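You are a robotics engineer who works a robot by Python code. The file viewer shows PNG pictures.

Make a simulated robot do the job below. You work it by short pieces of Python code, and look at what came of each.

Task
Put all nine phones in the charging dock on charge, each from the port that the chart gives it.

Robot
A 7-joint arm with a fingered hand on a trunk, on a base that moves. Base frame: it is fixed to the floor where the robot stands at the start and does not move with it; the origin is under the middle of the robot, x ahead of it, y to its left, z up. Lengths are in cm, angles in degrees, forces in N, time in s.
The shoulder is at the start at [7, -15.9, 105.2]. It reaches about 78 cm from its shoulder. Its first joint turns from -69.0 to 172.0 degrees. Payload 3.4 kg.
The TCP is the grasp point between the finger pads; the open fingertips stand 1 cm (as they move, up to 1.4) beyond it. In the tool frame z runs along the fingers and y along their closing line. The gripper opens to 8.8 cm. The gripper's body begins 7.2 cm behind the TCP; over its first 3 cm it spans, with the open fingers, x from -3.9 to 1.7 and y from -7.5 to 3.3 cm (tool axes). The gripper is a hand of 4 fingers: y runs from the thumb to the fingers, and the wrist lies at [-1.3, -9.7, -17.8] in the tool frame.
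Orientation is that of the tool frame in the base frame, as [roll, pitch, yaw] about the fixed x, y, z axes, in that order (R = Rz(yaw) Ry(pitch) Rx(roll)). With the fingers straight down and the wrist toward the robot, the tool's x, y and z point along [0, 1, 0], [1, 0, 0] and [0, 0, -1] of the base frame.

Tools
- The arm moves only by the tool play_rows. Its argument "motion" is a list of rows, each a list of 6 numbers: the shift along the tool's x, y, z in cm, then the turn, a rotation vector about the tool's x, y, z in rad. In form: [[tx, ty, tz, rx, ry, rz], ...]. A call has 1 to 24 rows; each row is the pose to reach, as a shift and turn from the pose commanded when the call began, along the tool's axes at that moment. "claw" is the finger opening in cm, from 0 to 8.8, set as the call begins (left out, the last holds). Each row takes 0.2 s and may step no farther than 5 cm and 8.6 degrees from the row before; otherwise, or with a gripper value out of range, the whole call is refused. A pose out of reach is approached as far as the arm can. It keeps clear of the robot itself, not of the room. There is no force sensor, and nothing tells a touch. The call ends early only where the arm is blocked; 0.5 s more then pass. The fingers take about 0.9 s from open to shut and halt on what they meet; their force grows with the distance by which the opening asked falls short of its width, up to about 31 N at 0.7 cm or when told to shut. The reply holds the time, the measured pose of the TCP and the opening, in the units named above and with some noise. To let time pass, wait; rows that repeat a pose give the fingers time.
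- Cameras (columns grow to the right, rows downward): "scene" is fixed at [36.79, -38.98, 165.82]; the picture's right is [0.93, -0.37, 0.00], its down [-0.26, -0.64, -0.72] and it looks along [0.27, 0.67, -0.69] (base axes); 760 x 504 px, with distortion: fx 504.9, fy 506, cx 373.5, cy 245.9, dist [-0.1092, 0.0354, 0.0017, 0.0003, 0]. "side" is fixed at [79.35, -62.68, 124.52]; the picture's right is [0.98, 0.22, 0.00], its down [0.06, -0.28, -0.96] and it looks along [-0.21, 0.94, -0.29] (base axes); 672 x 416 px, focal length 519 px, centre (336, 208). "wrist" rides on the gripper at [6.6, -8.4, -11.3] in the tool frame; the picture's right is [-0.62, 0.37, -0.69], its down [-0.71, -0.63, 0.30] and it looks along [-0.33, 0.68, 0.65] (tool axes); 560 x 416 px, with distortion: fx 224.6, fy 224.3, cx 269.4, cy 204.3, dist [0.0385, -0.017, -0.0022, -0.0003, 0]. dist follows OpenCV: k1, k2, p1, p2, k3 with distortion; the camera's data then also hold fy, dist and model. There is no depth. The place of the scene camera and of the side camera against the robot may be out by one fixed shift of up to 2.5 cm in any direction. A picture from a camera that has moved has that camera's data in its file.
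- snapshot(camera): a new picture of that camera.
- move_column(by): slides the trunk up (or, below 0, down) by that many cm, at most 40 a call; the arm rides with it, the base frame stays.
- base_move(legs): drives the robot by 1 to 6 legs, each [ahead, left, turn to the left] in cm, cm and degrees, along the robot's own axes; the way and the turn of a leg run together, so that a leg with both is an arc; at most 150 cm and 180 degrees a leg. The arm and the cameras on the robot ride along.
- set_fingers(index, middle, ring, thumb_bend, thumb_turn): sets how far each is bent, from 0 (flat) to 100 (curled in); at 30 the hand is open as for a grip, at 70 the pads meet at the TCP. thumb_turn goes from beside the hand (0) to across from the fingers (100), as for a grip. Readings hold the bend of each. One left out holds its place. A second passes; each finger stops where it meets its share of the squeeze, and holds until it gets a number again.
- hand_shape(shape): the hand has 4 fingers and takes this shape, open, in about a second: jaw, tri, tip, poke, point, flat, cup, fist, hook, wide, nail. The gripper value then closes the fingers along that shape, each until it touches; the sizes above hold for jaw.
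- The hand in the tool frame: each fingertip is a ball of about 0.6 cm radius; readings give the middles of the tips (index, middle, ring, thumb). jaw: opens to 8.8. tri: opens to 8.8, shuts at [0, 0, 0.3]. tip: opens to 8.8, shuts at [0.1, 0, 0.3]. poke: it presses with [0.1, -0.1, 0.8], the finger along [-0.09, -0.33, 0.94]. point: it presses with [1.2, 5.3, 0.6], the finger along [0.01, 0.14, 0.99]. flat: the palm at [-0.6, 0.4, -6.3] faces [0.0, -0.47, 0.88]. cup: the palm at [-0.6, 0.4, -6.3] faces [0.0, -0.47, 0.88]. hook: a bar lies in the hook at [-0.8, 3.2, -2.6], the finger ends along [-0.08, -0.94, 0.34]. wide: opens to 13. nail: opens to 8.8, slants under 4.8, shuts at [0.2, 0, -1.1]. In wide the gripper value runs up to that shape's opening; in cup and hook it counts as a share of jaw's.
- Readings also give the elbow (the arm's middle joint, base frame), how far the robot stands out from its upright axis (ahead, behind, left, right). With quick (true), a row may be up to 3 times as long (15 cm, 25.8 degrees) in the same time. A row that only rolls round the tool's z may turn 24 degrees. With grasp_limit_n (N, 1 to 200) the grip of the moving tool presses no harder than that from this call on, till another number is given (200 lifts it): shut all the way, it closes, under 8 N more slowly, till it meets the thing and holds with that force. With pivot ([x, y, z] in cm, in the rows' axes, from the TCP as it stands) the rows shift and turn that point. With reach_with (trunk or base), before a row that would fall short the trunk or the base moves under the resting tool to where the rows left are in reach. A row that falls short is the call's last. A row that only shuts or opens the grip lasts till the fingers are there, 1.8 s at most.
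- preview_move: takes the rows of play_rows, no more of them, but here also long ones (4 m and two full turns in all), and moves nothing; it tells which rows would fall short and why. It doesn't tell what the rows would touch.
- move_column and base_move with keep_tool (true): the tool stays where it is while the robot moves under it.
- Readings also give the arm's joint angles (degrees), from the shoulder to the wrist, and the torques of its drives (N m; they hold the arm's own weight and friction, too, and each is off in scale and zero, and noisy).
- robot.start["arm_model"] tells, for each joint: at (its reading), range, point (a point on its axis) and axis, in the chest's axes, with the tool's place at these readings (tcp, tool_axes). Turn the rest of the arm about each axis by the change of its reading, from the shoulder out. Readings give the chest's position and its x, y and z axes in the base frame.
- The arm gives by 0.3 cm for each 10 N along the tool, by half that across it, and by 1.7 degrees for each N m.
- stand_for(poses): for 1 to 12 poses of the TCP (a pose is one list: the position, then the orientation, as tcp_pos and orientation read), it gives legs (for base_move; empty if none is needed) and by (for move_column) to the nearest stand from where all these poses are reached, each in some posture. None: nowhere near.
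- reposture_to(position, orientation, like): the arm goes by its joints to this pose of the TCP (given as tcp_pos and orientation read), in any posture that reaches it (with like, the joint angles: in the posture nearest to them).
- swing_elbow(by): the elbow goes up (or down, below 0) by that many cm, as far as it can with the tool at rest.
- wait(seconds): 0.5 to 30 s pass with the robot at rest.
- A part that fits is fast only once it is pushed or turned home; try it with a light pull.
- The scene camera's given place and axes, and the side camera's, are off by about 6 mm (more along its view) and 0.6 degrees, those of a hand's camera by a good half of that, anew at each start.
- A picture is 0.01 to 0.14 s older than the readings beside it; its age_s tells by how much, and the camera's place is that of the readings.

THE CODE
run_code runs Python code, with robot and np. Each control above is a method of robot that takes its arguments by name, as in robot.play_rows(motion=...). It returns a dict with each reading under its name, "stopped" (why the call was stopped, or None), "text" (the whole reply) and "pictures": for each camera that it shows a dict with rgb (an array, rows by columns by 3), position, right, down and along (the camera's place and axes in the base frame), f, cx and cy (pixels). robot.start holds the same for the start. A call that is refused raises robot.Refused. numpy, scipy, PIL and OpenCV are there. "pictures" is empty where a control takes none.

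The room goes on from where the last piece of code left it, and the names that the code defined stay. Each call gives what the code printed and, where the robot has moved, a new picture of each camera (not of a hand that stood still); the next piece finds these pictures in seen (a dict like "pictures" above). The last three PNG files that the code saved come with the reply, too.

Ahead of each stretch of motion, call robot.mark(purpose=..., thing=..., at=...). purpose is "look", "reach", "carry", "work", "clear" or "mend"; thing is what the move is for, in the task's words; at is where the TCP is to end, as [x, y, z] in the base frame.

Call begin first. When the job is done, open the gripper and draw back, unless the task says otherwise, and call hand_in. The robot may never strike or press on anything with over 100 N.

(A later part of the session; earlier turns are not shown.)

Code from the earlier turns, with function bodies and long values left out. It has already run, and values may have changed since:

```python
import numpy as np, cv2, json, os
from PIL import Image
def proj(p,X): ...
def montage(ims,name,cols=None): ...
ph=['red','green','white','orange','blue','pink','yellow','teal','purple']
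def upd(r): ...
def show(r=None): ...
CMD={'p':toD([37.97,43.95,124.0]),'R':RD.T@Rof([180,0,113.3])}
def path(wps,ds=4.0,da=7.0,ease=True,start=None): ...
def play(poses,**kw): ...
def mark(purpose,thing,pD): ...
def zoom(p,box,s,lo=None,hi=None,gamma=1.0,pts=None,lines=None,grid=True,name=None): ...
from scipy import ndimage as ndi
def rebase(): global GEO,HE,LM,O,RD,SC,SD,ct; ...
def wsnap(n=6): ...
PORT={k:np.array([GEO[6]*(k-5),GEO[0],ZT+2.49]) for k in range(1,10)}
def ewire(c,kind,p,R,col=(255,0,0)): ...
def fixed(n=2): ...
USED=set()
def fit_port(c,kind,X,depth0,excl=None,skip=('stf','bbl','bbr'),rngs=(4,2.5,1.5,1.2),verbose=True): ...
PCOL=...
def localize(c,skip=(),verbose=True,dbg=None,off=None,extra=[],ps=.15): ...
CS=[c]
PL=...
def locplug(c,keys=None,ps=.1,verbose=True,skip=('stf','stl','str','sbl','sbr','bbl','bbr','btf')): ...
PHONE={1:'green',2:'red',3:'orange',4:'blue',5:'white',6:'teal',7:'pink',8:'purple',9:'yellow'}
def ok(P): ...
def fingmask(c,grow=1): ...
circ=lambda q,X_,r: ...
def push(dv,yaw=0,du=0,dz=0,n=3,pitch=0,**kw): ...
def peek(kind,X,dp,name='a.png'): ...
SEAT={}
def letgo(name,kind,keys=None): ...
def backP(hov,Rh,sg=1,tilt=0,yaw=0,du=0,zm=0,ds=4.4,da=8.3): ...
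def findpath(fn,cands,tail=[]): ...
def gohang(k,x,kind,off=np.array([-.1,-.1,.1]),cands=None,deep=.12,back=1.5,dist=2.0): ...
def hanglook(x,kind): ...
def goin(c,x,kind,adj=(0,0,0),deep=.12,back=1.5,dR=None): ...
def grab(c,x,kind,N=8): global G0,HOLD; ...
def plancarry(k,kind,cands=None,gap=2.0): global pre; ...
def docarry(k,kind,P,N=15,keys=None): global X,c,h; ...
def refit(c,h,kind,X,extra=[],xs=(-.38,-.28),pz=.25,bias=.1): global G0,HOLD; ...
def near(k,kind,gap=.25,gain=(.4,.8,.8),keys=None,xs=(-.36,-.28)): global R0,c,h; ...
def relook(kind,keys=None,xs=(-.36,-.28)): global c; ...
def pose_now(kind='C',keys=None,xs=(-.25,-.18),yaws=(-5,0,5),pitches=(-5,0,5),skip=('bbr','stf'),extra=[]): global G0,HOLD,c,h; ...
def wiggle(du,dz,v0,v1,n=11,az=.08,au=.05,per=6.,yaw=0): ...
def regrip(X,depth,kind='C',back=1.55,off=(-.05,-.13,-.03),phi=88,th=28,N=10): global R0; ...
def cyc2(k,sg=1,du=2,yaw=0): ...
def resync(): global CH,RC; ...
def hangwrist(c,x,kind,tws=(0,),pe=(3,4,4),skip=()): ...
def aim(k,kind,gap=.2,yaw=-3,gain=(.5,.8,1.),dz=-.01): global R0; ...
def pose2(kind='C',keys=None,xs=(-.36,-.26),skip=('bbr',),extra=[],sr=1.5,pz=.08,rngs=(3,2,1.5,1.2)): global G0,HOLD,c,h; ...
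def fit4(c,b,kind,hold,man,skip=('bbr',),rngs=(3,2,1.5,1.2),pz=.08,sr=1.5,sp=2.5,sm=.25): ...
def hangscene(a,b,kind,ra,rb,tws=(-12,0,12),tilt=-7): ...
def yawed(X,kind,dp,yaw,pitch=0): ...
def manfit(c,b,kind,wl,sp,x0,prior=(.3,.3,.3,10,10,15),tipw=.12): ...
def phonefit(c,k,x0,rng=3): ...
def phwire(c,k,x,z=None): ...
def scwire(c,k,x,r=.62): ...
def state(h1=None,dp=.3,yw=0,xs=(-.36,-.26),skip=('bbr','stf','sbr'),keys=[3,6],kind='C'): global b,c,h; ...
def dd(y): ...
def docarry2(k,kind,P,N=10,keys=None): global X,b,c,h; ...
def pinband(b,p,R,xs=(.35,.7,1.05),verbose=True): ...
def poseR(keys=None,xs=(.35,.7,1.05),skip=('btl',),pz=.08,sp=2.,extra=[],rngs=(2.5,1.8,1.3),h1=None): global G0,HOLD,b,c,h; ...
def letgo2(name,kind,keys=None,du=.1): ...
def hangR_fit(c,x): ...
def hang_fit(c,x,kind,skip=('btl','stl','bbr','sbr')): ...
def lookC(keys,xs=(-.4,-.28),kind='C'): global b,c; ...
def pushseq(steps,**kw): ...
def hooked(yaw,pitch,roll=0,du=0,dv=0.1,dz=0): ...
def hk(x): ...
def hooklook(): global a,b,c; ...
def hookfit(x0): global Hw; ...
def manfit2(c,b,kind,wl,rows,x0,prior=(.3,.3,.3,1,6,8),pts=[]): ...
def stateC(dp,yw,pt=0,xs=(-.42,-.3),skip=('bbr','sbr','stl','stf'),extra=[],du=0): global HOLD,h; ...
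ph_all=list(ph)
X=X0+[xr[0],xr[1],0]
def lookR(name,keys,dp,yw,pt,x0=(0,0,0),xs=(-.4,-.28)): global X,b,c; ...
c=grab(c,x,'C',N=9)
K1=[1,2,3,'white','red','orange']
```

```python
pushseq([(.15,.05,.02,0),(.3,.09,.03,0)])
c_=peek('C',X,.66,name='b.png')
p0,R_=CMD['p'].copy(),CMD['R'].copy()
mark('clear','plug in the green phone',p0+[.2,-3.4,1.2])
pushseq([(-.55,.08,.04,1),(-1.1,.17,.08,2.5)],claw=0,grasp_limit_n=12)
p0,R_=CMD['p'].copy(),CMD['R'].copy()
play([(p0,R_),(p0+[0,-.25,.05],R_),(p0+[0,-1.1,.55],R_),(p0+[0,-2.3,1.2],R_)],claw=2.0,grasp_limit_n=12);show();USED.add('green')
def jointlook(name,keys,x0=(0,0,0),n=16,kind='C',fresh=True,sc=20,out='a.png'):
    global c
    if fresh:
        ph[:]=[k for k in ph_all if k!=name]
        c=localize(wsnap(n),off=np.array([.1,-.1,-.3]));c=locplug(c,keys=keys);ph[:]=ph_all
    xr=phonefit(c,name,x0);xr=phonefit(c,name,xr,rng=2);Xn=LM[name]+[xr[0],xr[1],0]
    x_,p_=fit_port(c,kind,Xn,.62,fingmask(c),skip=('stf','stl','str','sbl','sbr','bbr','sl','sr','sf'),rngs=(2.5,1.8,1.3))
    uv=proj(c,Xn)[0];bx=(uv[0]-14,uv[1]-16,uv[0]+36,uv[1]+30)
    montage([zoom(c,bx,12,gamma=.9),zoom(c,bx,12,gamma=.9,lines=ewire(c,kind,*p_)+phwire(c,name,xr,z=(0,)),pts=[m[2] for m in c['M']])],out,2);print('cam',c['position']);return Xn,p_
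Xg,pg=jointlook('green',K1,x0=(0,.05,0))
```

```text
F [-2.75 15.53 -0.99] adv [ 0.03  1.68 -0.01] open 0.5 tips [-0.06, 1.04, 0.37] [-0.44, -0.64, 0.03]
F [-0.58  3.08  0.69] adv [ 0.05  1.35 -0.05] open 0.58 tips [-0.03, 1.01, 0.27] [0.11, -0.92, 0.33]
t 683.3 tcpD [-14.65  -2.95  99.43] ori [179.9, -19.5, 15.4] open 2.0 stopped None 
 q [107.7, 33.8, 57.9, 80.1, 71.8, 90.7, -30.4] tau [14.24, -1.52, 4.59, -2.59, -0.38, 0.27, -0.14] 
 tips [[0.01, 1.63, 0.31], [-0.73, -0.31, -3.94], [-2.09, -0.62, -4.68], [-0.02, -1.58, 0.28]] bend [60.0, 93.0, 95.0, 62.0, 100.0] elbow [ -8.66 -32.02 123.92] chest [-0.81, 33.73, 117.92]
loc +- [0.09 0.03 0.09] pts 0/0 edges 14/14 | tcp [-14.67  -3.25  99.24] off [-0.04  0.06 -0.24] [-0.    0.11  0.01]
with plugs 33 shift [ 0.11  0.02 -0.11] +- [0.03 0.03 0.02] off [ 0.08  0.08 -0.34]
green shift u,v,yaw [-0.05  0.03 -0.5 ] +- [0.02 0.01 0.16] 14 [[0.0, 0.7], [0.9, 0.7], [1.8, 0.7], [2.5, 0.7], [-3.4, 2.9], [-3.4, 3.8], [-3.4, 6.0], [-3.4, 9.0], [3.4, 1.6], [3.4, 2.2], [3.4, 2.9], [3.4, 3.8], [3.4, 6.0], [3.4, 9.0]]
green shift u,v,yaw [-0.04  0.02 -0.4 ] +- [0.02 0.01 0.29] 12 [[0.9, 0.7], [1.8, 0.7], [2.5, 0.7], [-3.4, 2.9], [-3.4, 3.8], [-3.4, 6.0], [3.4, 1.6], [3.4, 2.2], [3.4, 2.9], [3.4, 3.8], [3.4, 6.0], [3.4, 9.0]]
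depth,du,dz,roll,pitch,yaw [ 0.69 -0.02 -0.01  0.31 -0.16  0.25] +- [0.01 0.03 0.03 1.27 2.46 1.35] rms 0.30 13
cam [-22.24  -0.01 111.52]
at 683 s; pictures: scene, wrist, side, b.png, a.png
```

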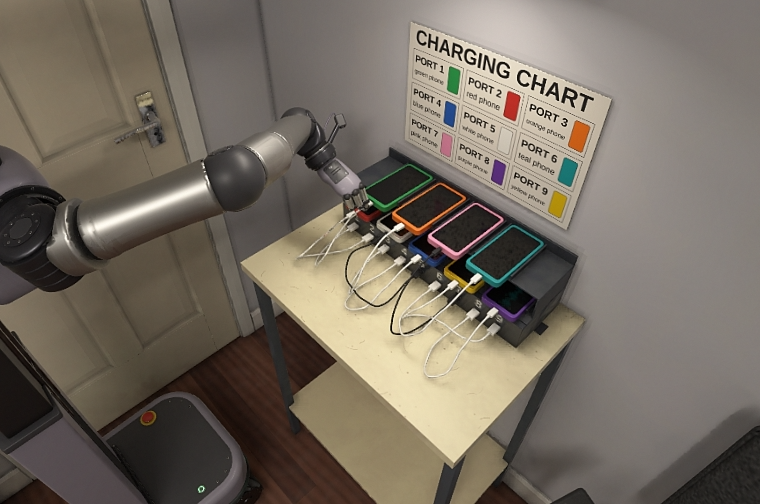

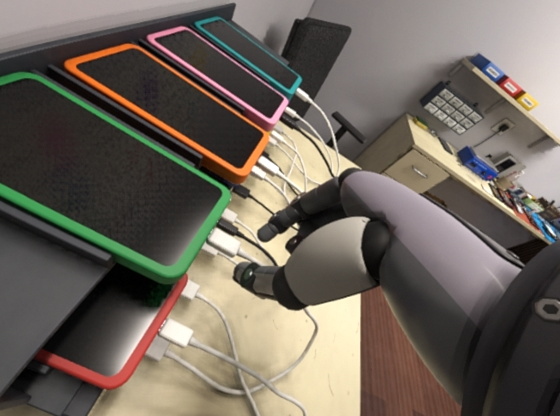

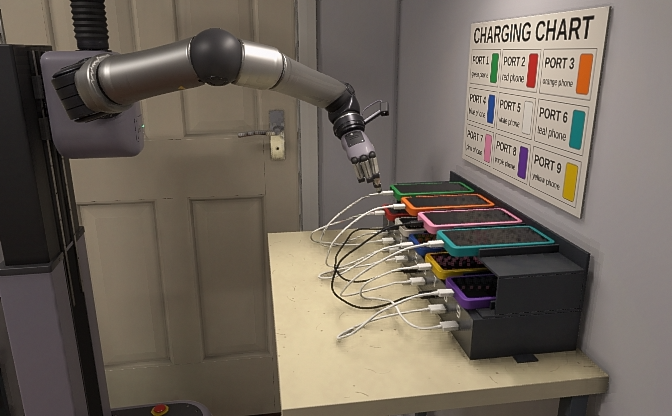

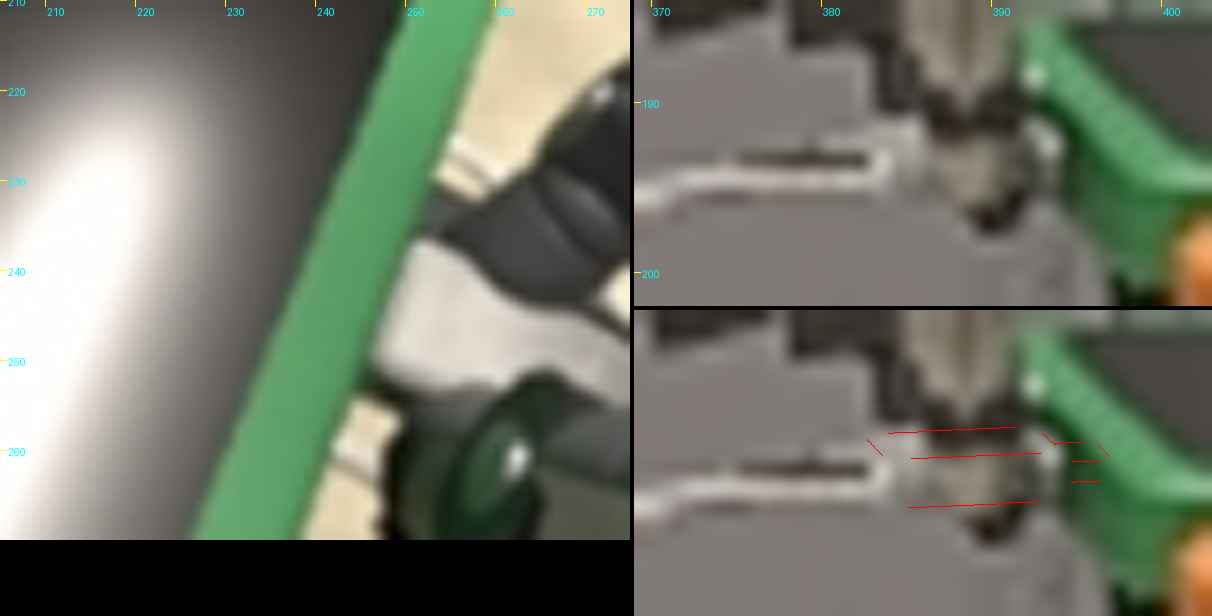

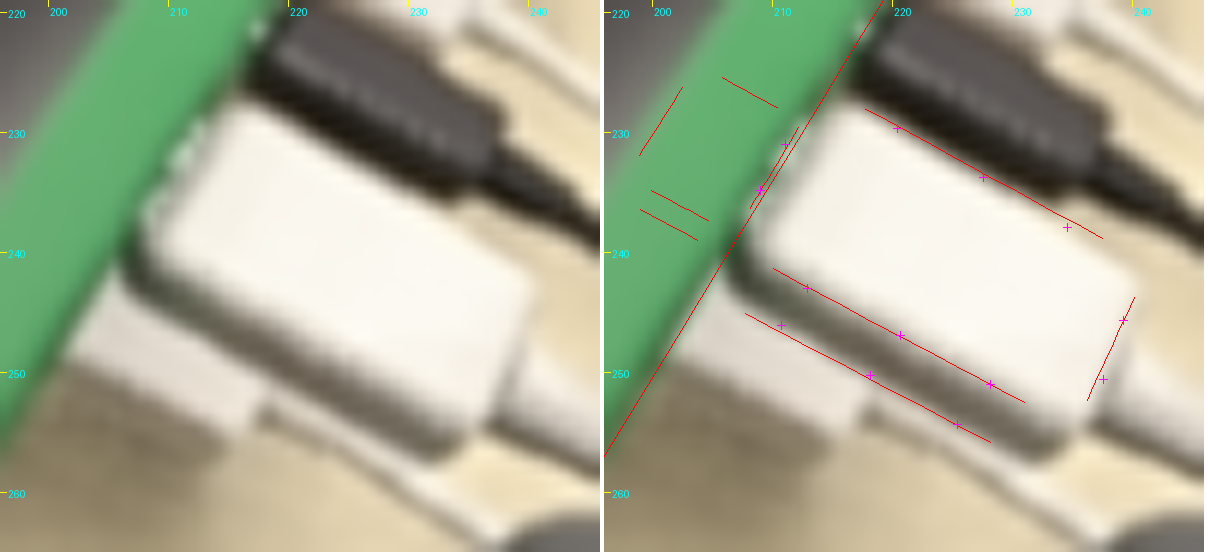

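```python
LM['green']=Xg.copy();SEAT['green']=('C',)+pg;PL['green']=SEAT['green']
cw=wsnap(40);cc=dict(c);cc['avg']=cw['avg'];cc.pop('_f32',None)
T_=[]
for nm,r_ in(('red',20),('green',20),('orange',13),('pink',9),('teal',8),('white',14)):
    uv=proj(cc,LM[nm]+[0,-.5,0])[0];T_.append(zoom(cc,(uv[0]-r_,uv[1]-r_,uv[0]+r_,uv[1]+r_),int(250/r_),gamma=.9))
montage(T_,'a.png',3)
```

```text
at 683 s; pictures: a.png
```

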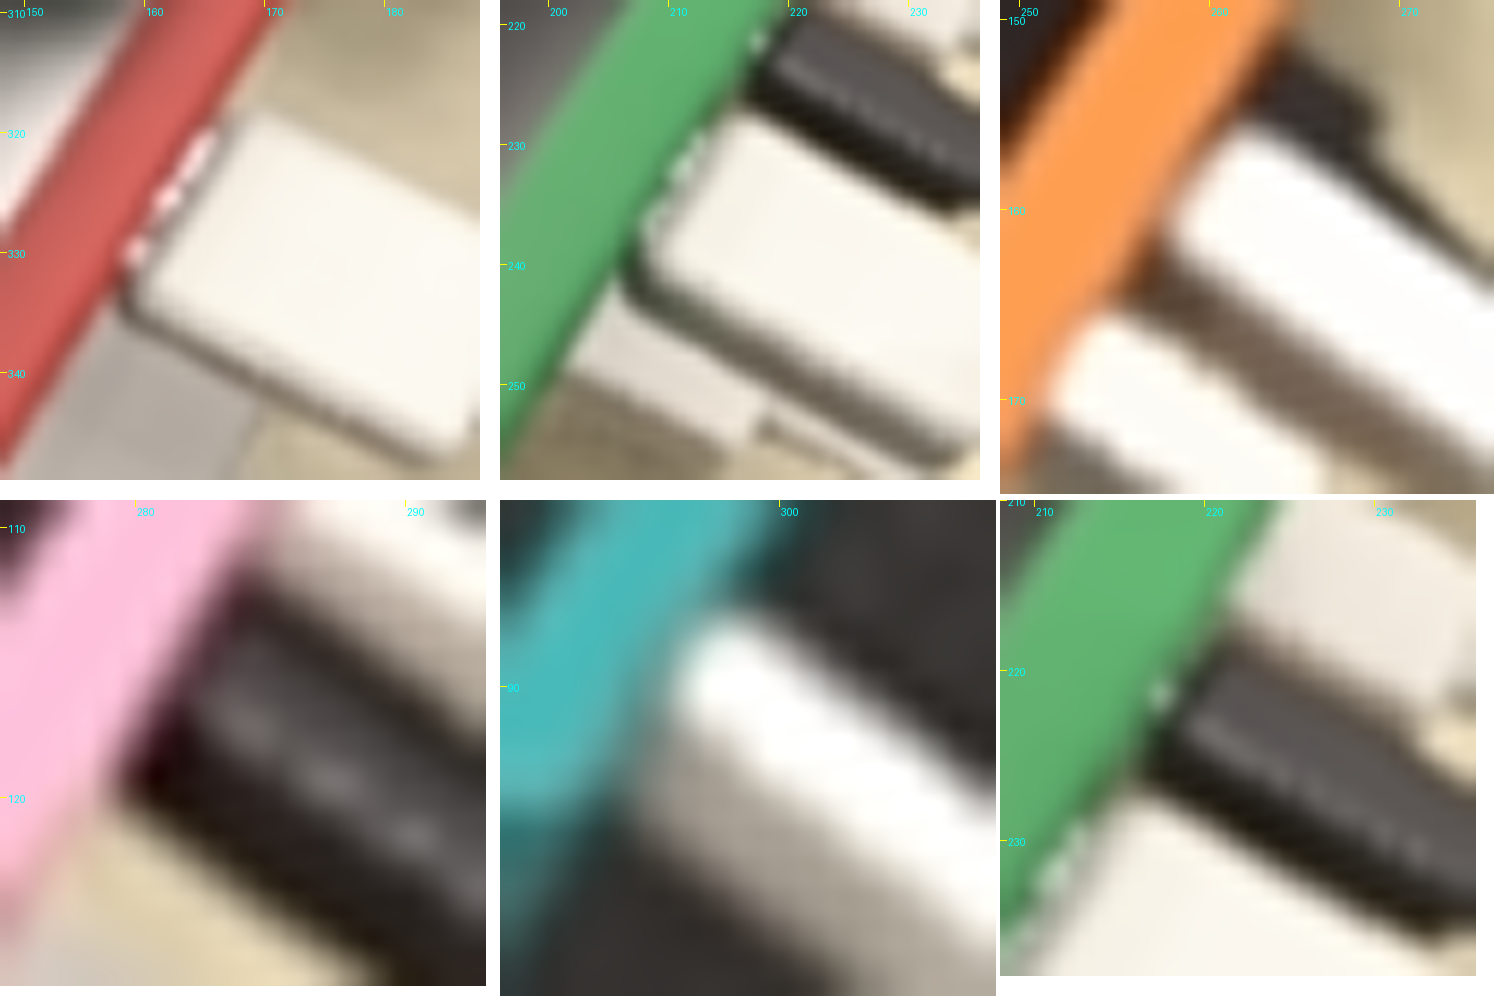

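```python
def prof(c,Q):
    uv=proj(c,Q)-.5;return cv2.remap(c['avg'].astype(np.float32),uv[None,:,0].astype(np.float32),uv[None,:,1].astype(np.float32),cv2.INTER_LINEAR)[0]
import matplotlib
```

```text
Traceback (most recent call last):
  File "code476", line 3, in <module>
    import matplotlib
ModuleNotFoundError: No module named 'matplotlib'
at 683 s; pictures: none, as the robot has not moved
```

```python
from PIL import ImageDraw
def rect(c,Xn,z=.27,vr=(-2.6,.5),ur=(-1.1,1.1),s=180,lab=''):
    vs=np.arange(vr[0],vr[1],1/s);us=np.arange(ur[0],ur[1],1/s);V,U=np.meshgrid(vs,us)
    Q=np.c_[U.ravel(),V.ravel(),0*U.ravel()+z]+Xn;uv=(proj(c,Q)-.5).astype(np.float32).reshape(len(us),len(vs),2)
    im=cv2.remap(c['avg'].astype(np.float32),uv[...,0],uv[...,1],cv2.INTER_CUBIC);I=Image.fromarray(np.clip(im,0,255).astype(np.uint8));d=ImageDraw.Draw(I)
    for v in(0,-2.13):
        x=(v-vr[0])*s;d.line([(x,0),(x,60)],fill=(0,0,255));d.line([(x,I.height-60),(x,I.height)],fill=(0,0,255))
    d.text((3,3),lab,fill=(255,0,255));return I,vs,us,im
def gapm(c,nm,Xn,z=.27):
    I,vs,us,im=rect(c,Xn,z,lab=nm);w=np.array(PCOL[nm],float);w/=np.linalg.norm(w);out={}
    g=im.mean(2);sat=im.max(2)-im.min(2)
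    e=[]
    for a_,b_ in((-1.1,-.75),(.75,1.1)):
        pr=sat[(us>a_)&(us<b_)].mean(0);gr=ndi.gaussian_filter1d(pr,4,order=1);j=np.argmax(gr*(abs(vs)<.25));e.append(vs[j])
    r=[]
    for a_,b_ in((-.45,-.33),(.33,.45)):
        pr=im[(us>a_)&(us<b_)].mean(0)[:,2];gr=ndi.gaussian_filter1d(pr,4,order=1);j=np.argmax(gr*(abs(vs+2.15)<.3));r.append(vs[j])
    pr=im[abs(us)<.3].mean(0)[:,2];gr=ndi.gaussian_filter1d(pr,4,order=1);j=np.argmin(gr*((vs>-.3)&(vs<.1)))
    print(nm,'face',np.round(e,3),'rear',np.round(r,3),'front shade',round(vs[j],3),'face-rear %.3f'%(np.mean(e)-np.mean(r)));return I
T_=[gapm(cc,nm,LM[nm]) for nm in('green','red','orange','teal')]
montage(T_,'a.png',2)
```

```text
green face [0.07 0.02] rear [-2.15 -2.09] front shade 0.039 face-rear 2.167
red face [ 0.01 -0.02] rear [-2.18 -2.17] front shade 0.028 face-rear 2.172
orange face [-0.01 -0.03] rear [-2.16 -2.19] front shade -0.1 face-rear 2.153
teal face [ 0.08 -0.02] rear [-2.16 -2.2 ] front shade -0.089 face-rear 2.208
at 683 s; pictures: a.png
```

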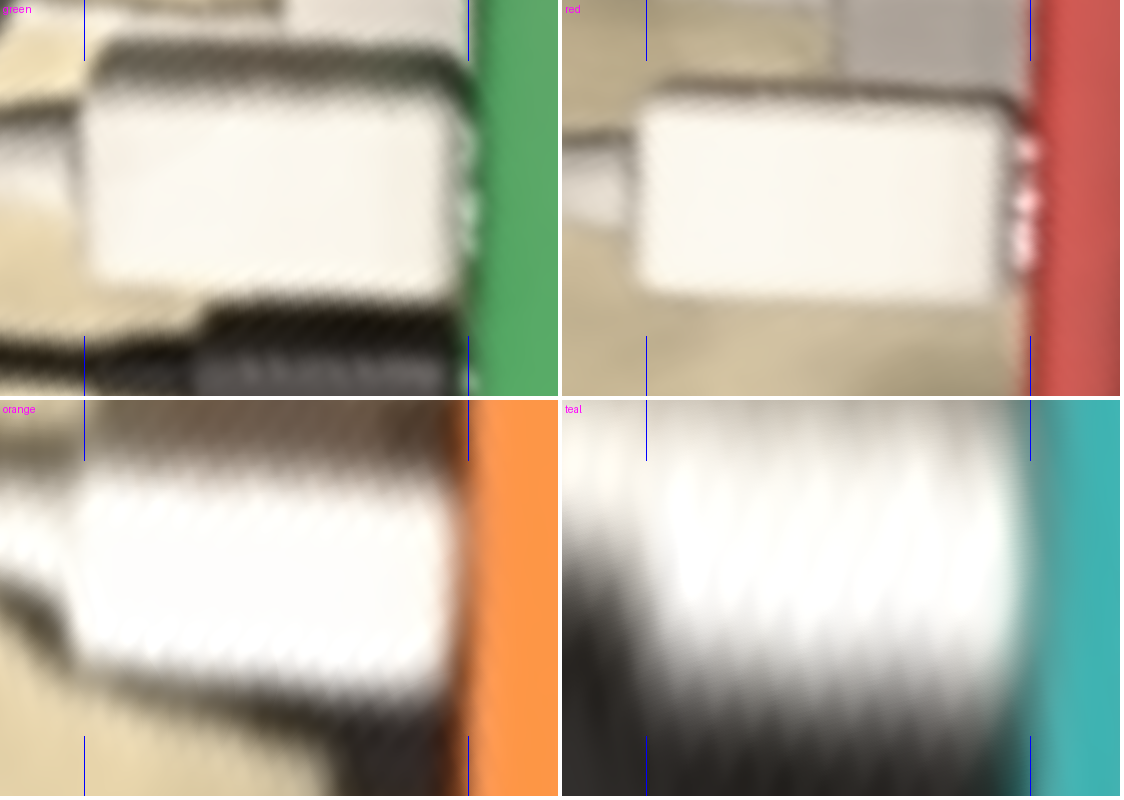

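```python
a,b=fixed(40)
def tile(b,kind,pose,lab,sc=13):
    uv=proj(b,pose[0])[0];bx=(uv[0]-21,uv[1]-9,uv[0]+9,uv[1]+9)
    I=zoom(b,bx,sc,gamma=.7,lines=[L for L in ewire(b,kind,*pose)],grid=False);ImageDraw.Draw(I).text((3,3),str(lab),fill=(255,255,0));return I
T_=[tile(b,'A',PL[k][1:],'port %d'%k) for k in range(1,10)]
montage(T_,'a.png',3)
T_=[tile(b,PL[PHONE[k]][0],PL[PHONE[k]][1:],PHONE[k]) for k in range(1,10)]
montage(T_,'b.png',3)
for k in range(1,10): print(k,PL[k][1]+PL[k][2][:,0]*.95-PORT[k])
zoom(b,(300,175,500,350),6,gamma=.75,name='c.png')
```

```text
1 [0.02 0.84 0.03]
2 [-0.04  0.85  0.06]
3 [-0.02  0.91  0.06]
4 [-0.01  0.89  0.06]
5 [0.   0.89 0.  ]
6 [-0.02  0.89  0.05]
7 [-0.02  0.82 -0.01]
8 [-0.01  0.82 -0.02]
9 [-0.02  0.85 -0.  ]
at 683 s; pictures: a.png, b.png, c.png
```

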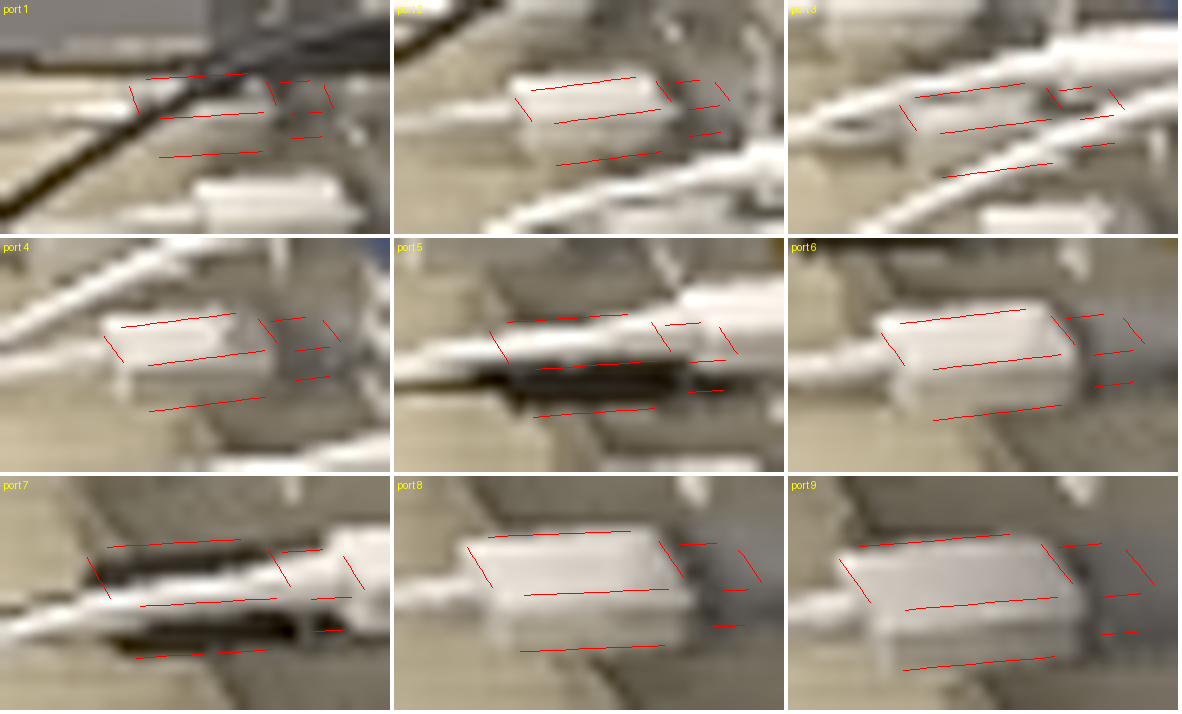

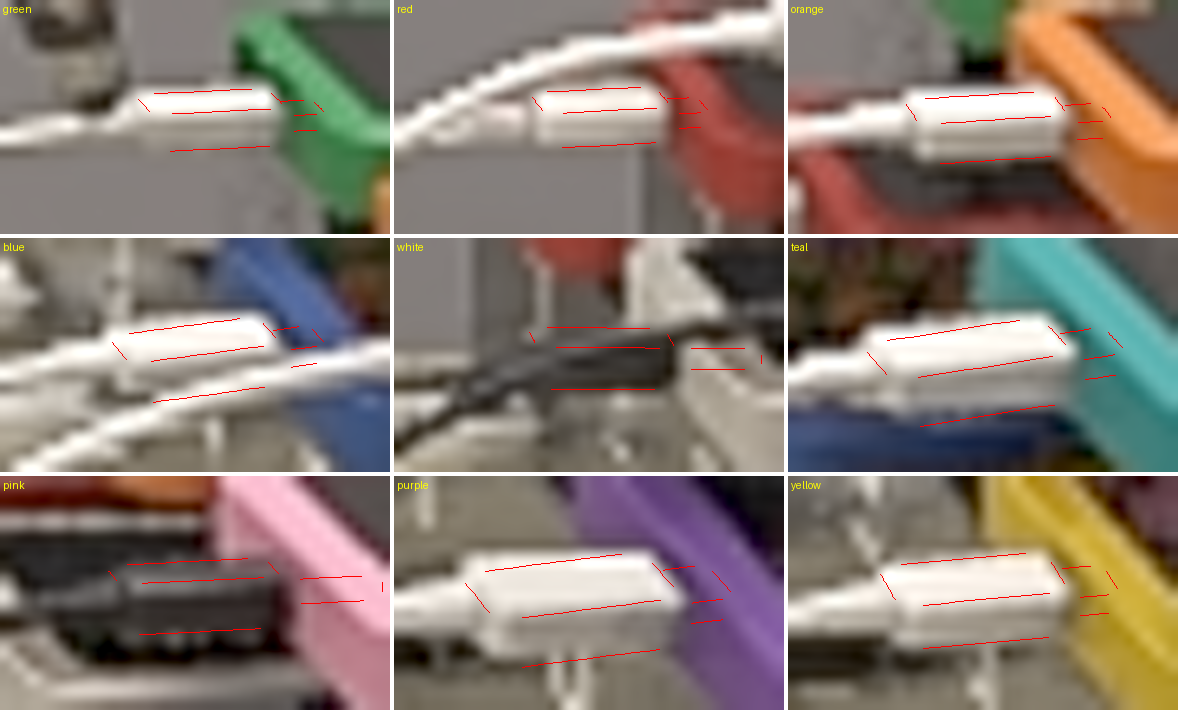

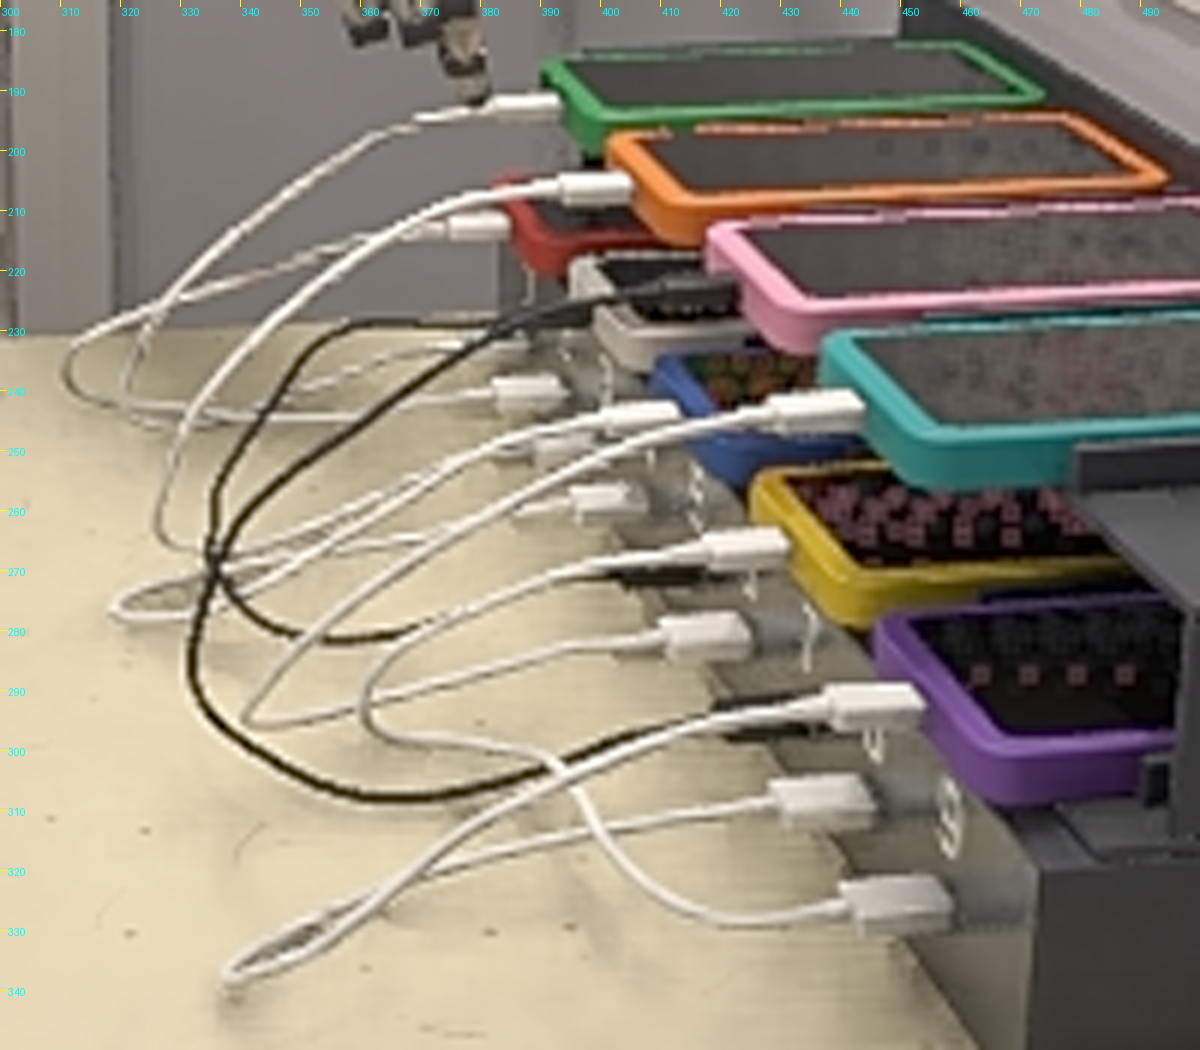

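```python
T_=[rect(cc,LM[nm],z=z_,lab=nm)[0] for nm,z_ in(('white',.1),('pink',.1))]
Cw=[q for q in CS if 'avg' in q]
# closest stored wrist pictures of the two round plugs
for nm in('white','pink'):
    ids=[i for i,q in enumerate(Cw) if np.linalg.norm(q['tcp'][0]-LM[nm])<3.2]
    print(nm,[(i,Cw[i]['tcp'][0].round(1).tolist(),round(Cw[i]['position'][1],1)) for i in ids][-6:])
    T_.append(rect(Cw[ids[-1]],LM[nm],z=.1,lab=nm+' stored')[0])
ids=[i for i,q in enumerate(Cw) if np.linalg.norm(q['tcp'][0]-LM['orange'])<3.2];print(ids)
for i in(ids[0],ids[-1]): T_.append(rect(Cw[i],LM['white'],z=.1,lab='white from orange %d cam v %.1f'%(i,Cw[i]['position'][1]))[0]);T_.append(rect(Cw[i],LM['pink'],z=.1,lab='pink from orange')[0])
montage(T_,'a.png',2)
zoom(a,(285,150,600,390),4,gamma=.85,grid=False,name='b.png');zoom(a,(395,15,620,235),4,grid=False,name='c.png')
```

```text
white []
Traceback (most recent call last):
  File "code479", line 7, in <module>
    T_.append(rect(Cw[ids[-1]],LM[nm],z=.1,lab=nm+' stored')[0])
                      ~~~^^^^
IndexError: list index out of range
at 683 s; pictures: none, as the robot has not moved
```

```python
T_=[rect(cc,LM[nm],z=z_,lab=nm)[0] for nm,z_ in(('white',.1),('pink',.1))]
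ids=[i for i,q in enumerate(Cw) if np.linalg.norm(q['tcp'][0]-LM['orange'])<3.2];print([(i,round(Cw[i]['position'][1],1)) for i in ids])
best=sorted(ids,key=lambda i:abs(Cw[i]['position'][1]+.3))[:2]
for i in best: T_.append(rect(Cw[i],LM['white'],z=.1,lab='white from orange %d cam v %.1f'%(i,Cw[i]['position'][1]))[0]);T_.append(rect(Cw[i],LM['pink'],z=.1,lab='pink from orange')[0])
montage(T_,'a.png',2)
zoom(a,(285,150,600,390),4,gamma=.85,grid=False,name='b.png');zoom(a,(395,15,620,235),4,grid=False,name='c.png')
```

```text
[(52, np.float64(-0.7)), (53, np.float64(-0.3)), (54, np.float64(0.1)), (55, np.float64(1.4)), (56, np.float64(-1.2)), (57, np.float64(-2.0)), (58, np.float64(-1.6)), (59, np.float64(-1.8)), (60, np.float64(-1.3)), (61, np.float64(-1.1)), (62, np.float64(-1.0)), (63, np.float64(-0.9)), (64, np.float64(-1.4)), (65, np.float64(-1.4)), (66, np.float64(-1.3)), (67, np.float64(-1.1)), (68, np.float64(-0.2)), (69, np.float64(0.2))]
at 683 s; pictures: a.png, b.png, c.png
```

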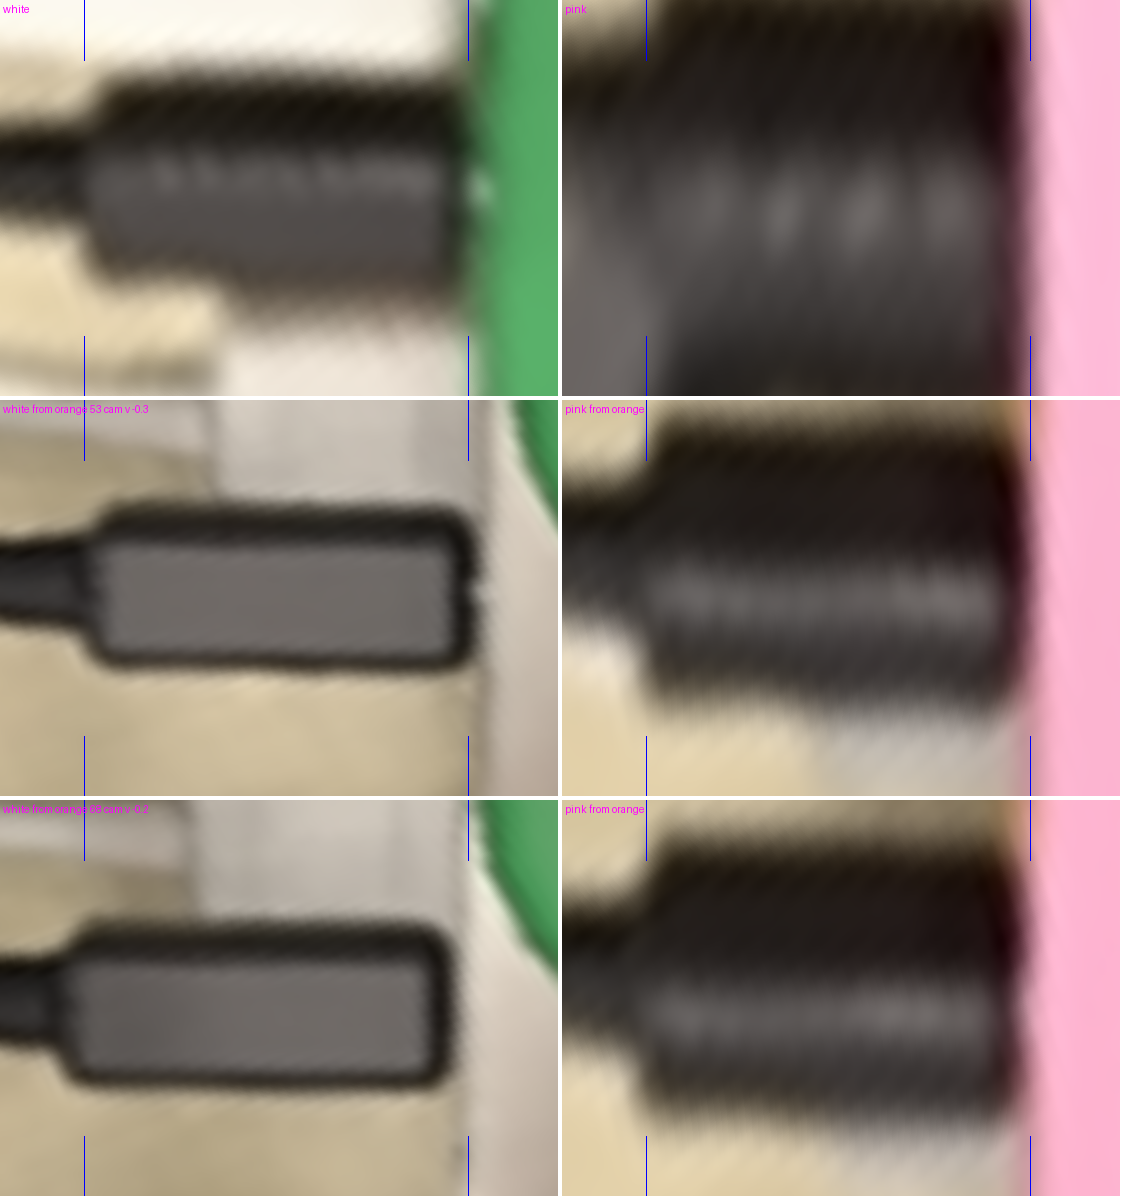

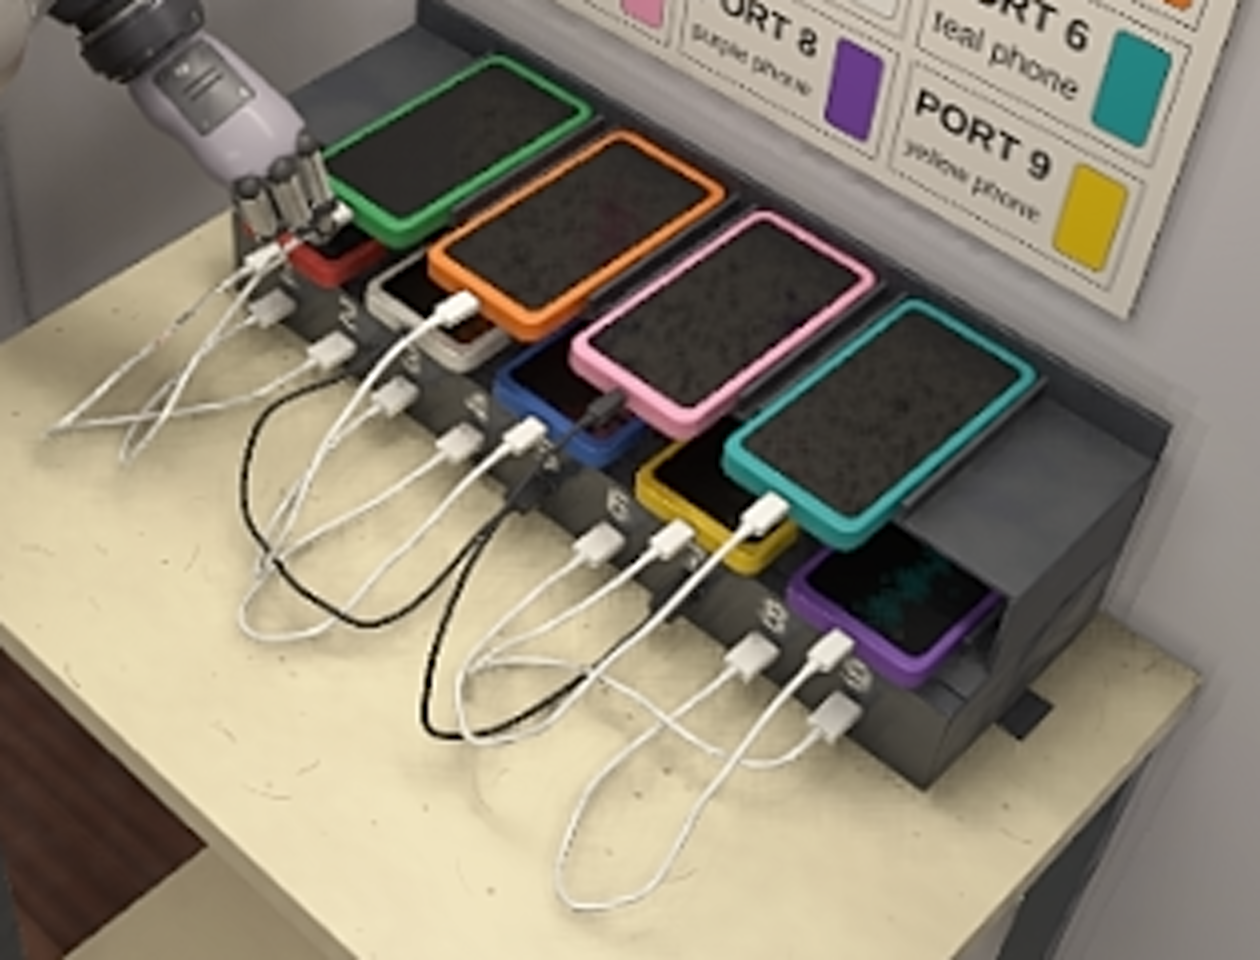

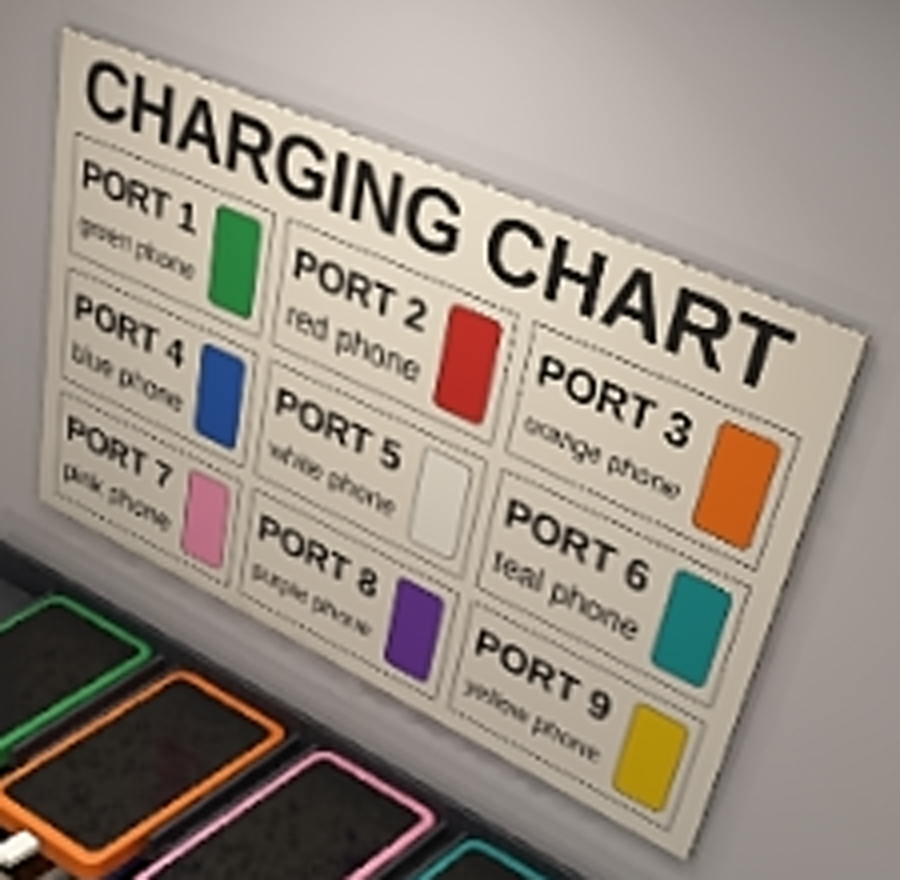

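```python
p0,R_=CMD['p'].copy(),CMD['R'].copy()
Pz=path([(p0+[-.5,-3,4],R_),(p0+[-2,-13,11],R_)],ds=3.5,da=6);r_=ok(Pz);print(len(Pz),r_)
if r_=='OK':
    mark('clear','hand clear of the charging dock',Pz[-1][0])
    play(Pz,claw=8.8,grasp_limit_n=200);show()
    r=upd(robot.wait(seconds=2))
    b_old=b;a,b=fixed(30)
    T_=[tile(b,'A',PL[k][1:],'port %d'%k,sc=11) for k in range(1,10)]+[tile(b,PL[PHONE[k]][0],PL[PHONE[k]][1:],PHONE[k],sc=11) for k in range(1,10)]
    montage(T_,'a.png',4);zoom(a,(285,150,600,390),4,gamma=.85,grid=False,name='b.png')
```

```text
5 OK
t 684.8 tcpD [-16.88 -16.39 110.41] ori [179.6, -19.6, 15.6] open 8.26 stopped None 
 q [139.5, 42.1, 48.8, 114.8, 89.3, 101.3, -19.0] tau [10.99, -3.14, 4.0, -2.99, -0.3, 0.39, -0.19] 
 tips [[0.0, 4.99, 0.2], [-0.73, -0.31, -3.94], [-2.09, -0.62, -4.68], [-0.05, -5.08, 0.09]] bend [30.0, 93.0, 95.0, 35.0, 98.0] elbow [ -5.19 -40.18 133.52] chest [-0.93, 33.76, 117.92]
at 687 s; pictures: scene, wrist, side, a.png, b.png
```

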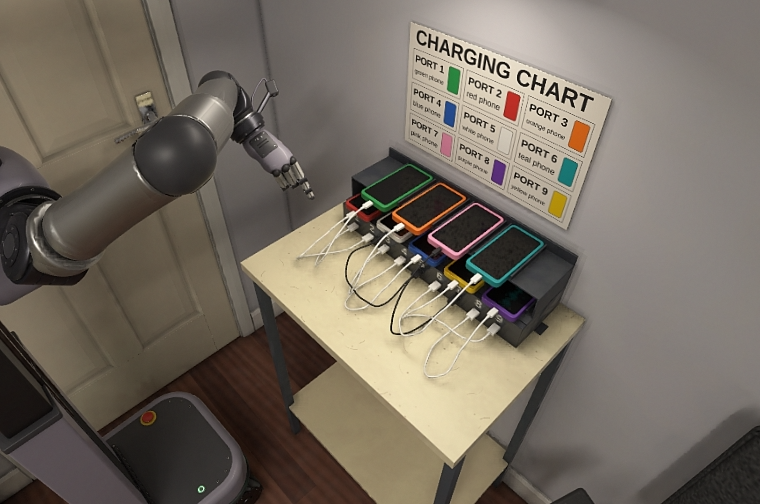

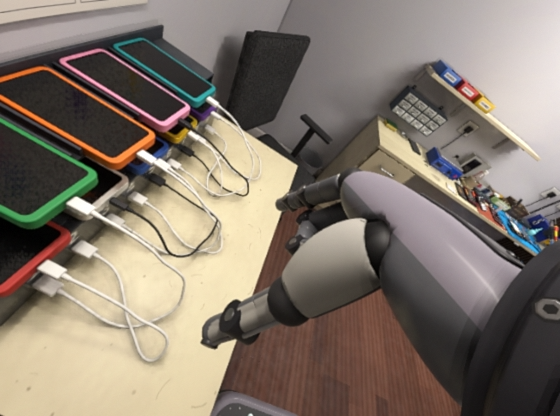

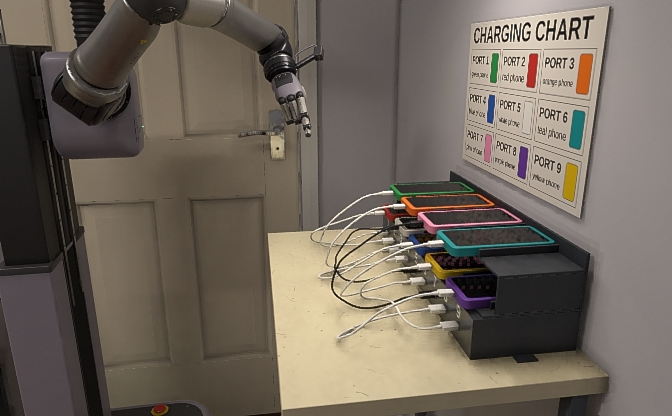

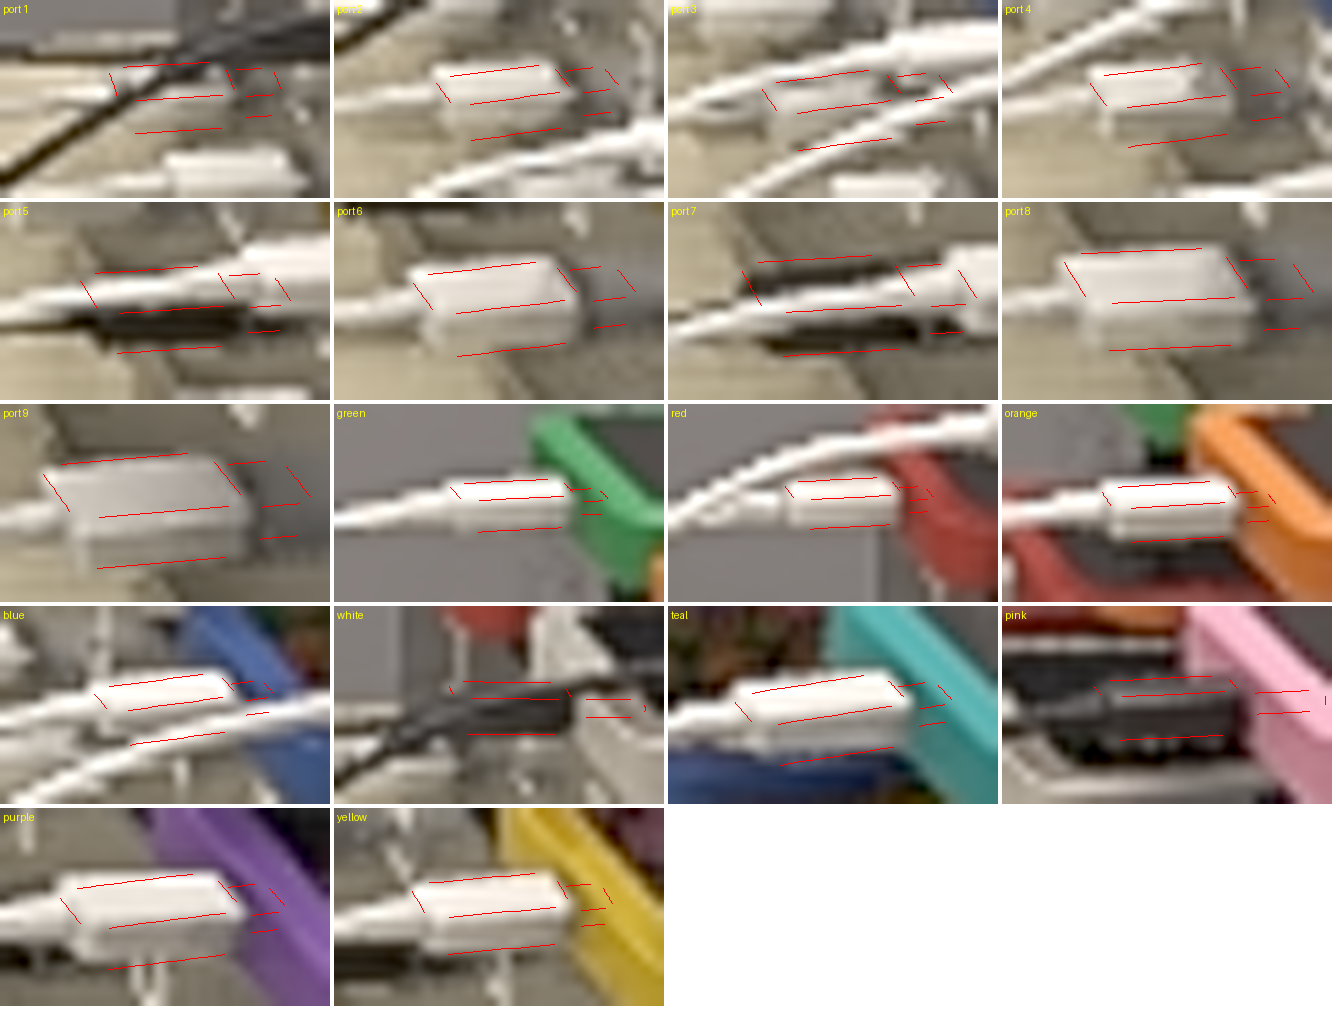

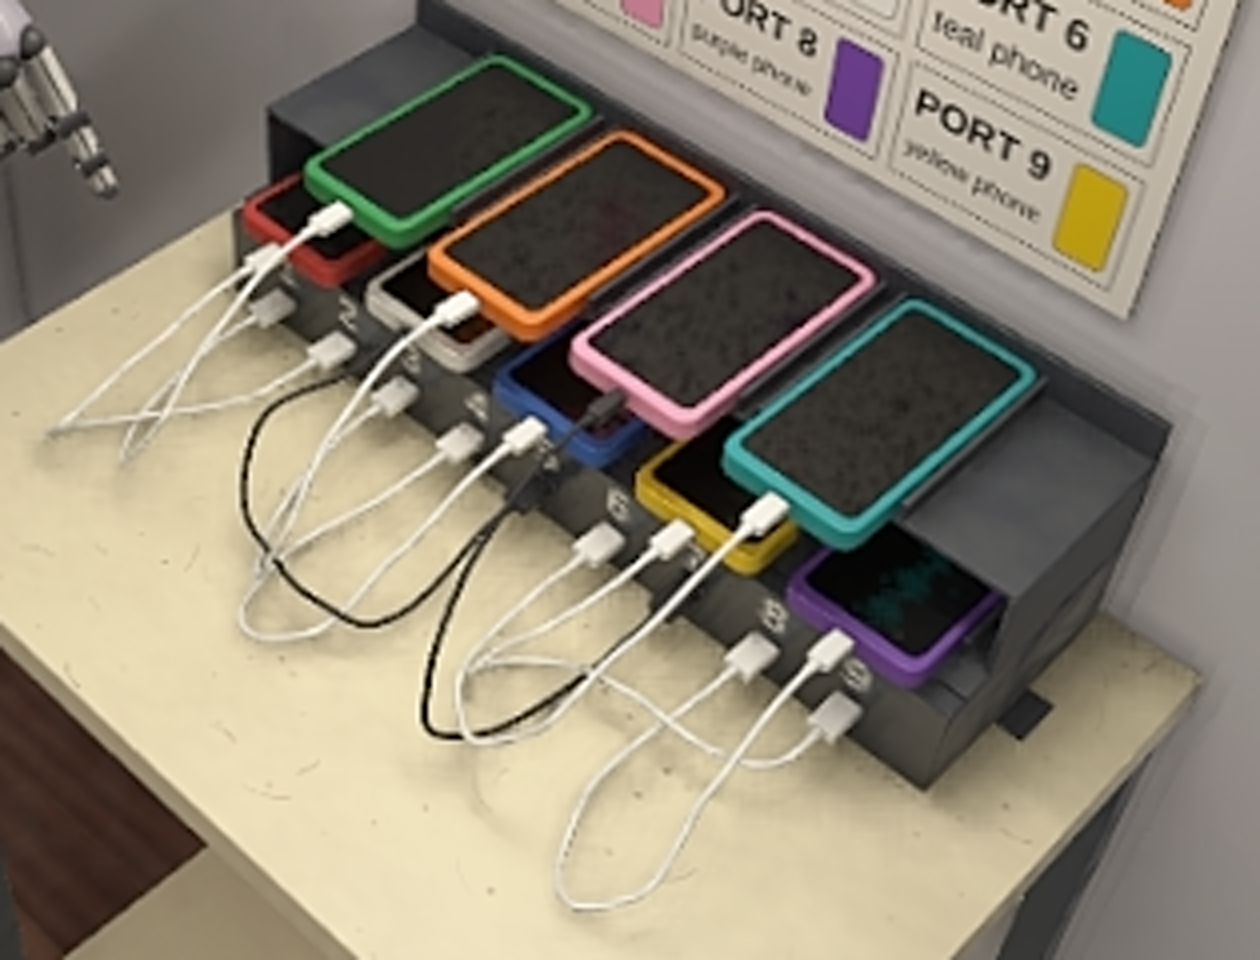

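Request:
hand_in()

```text
Handed in.
```

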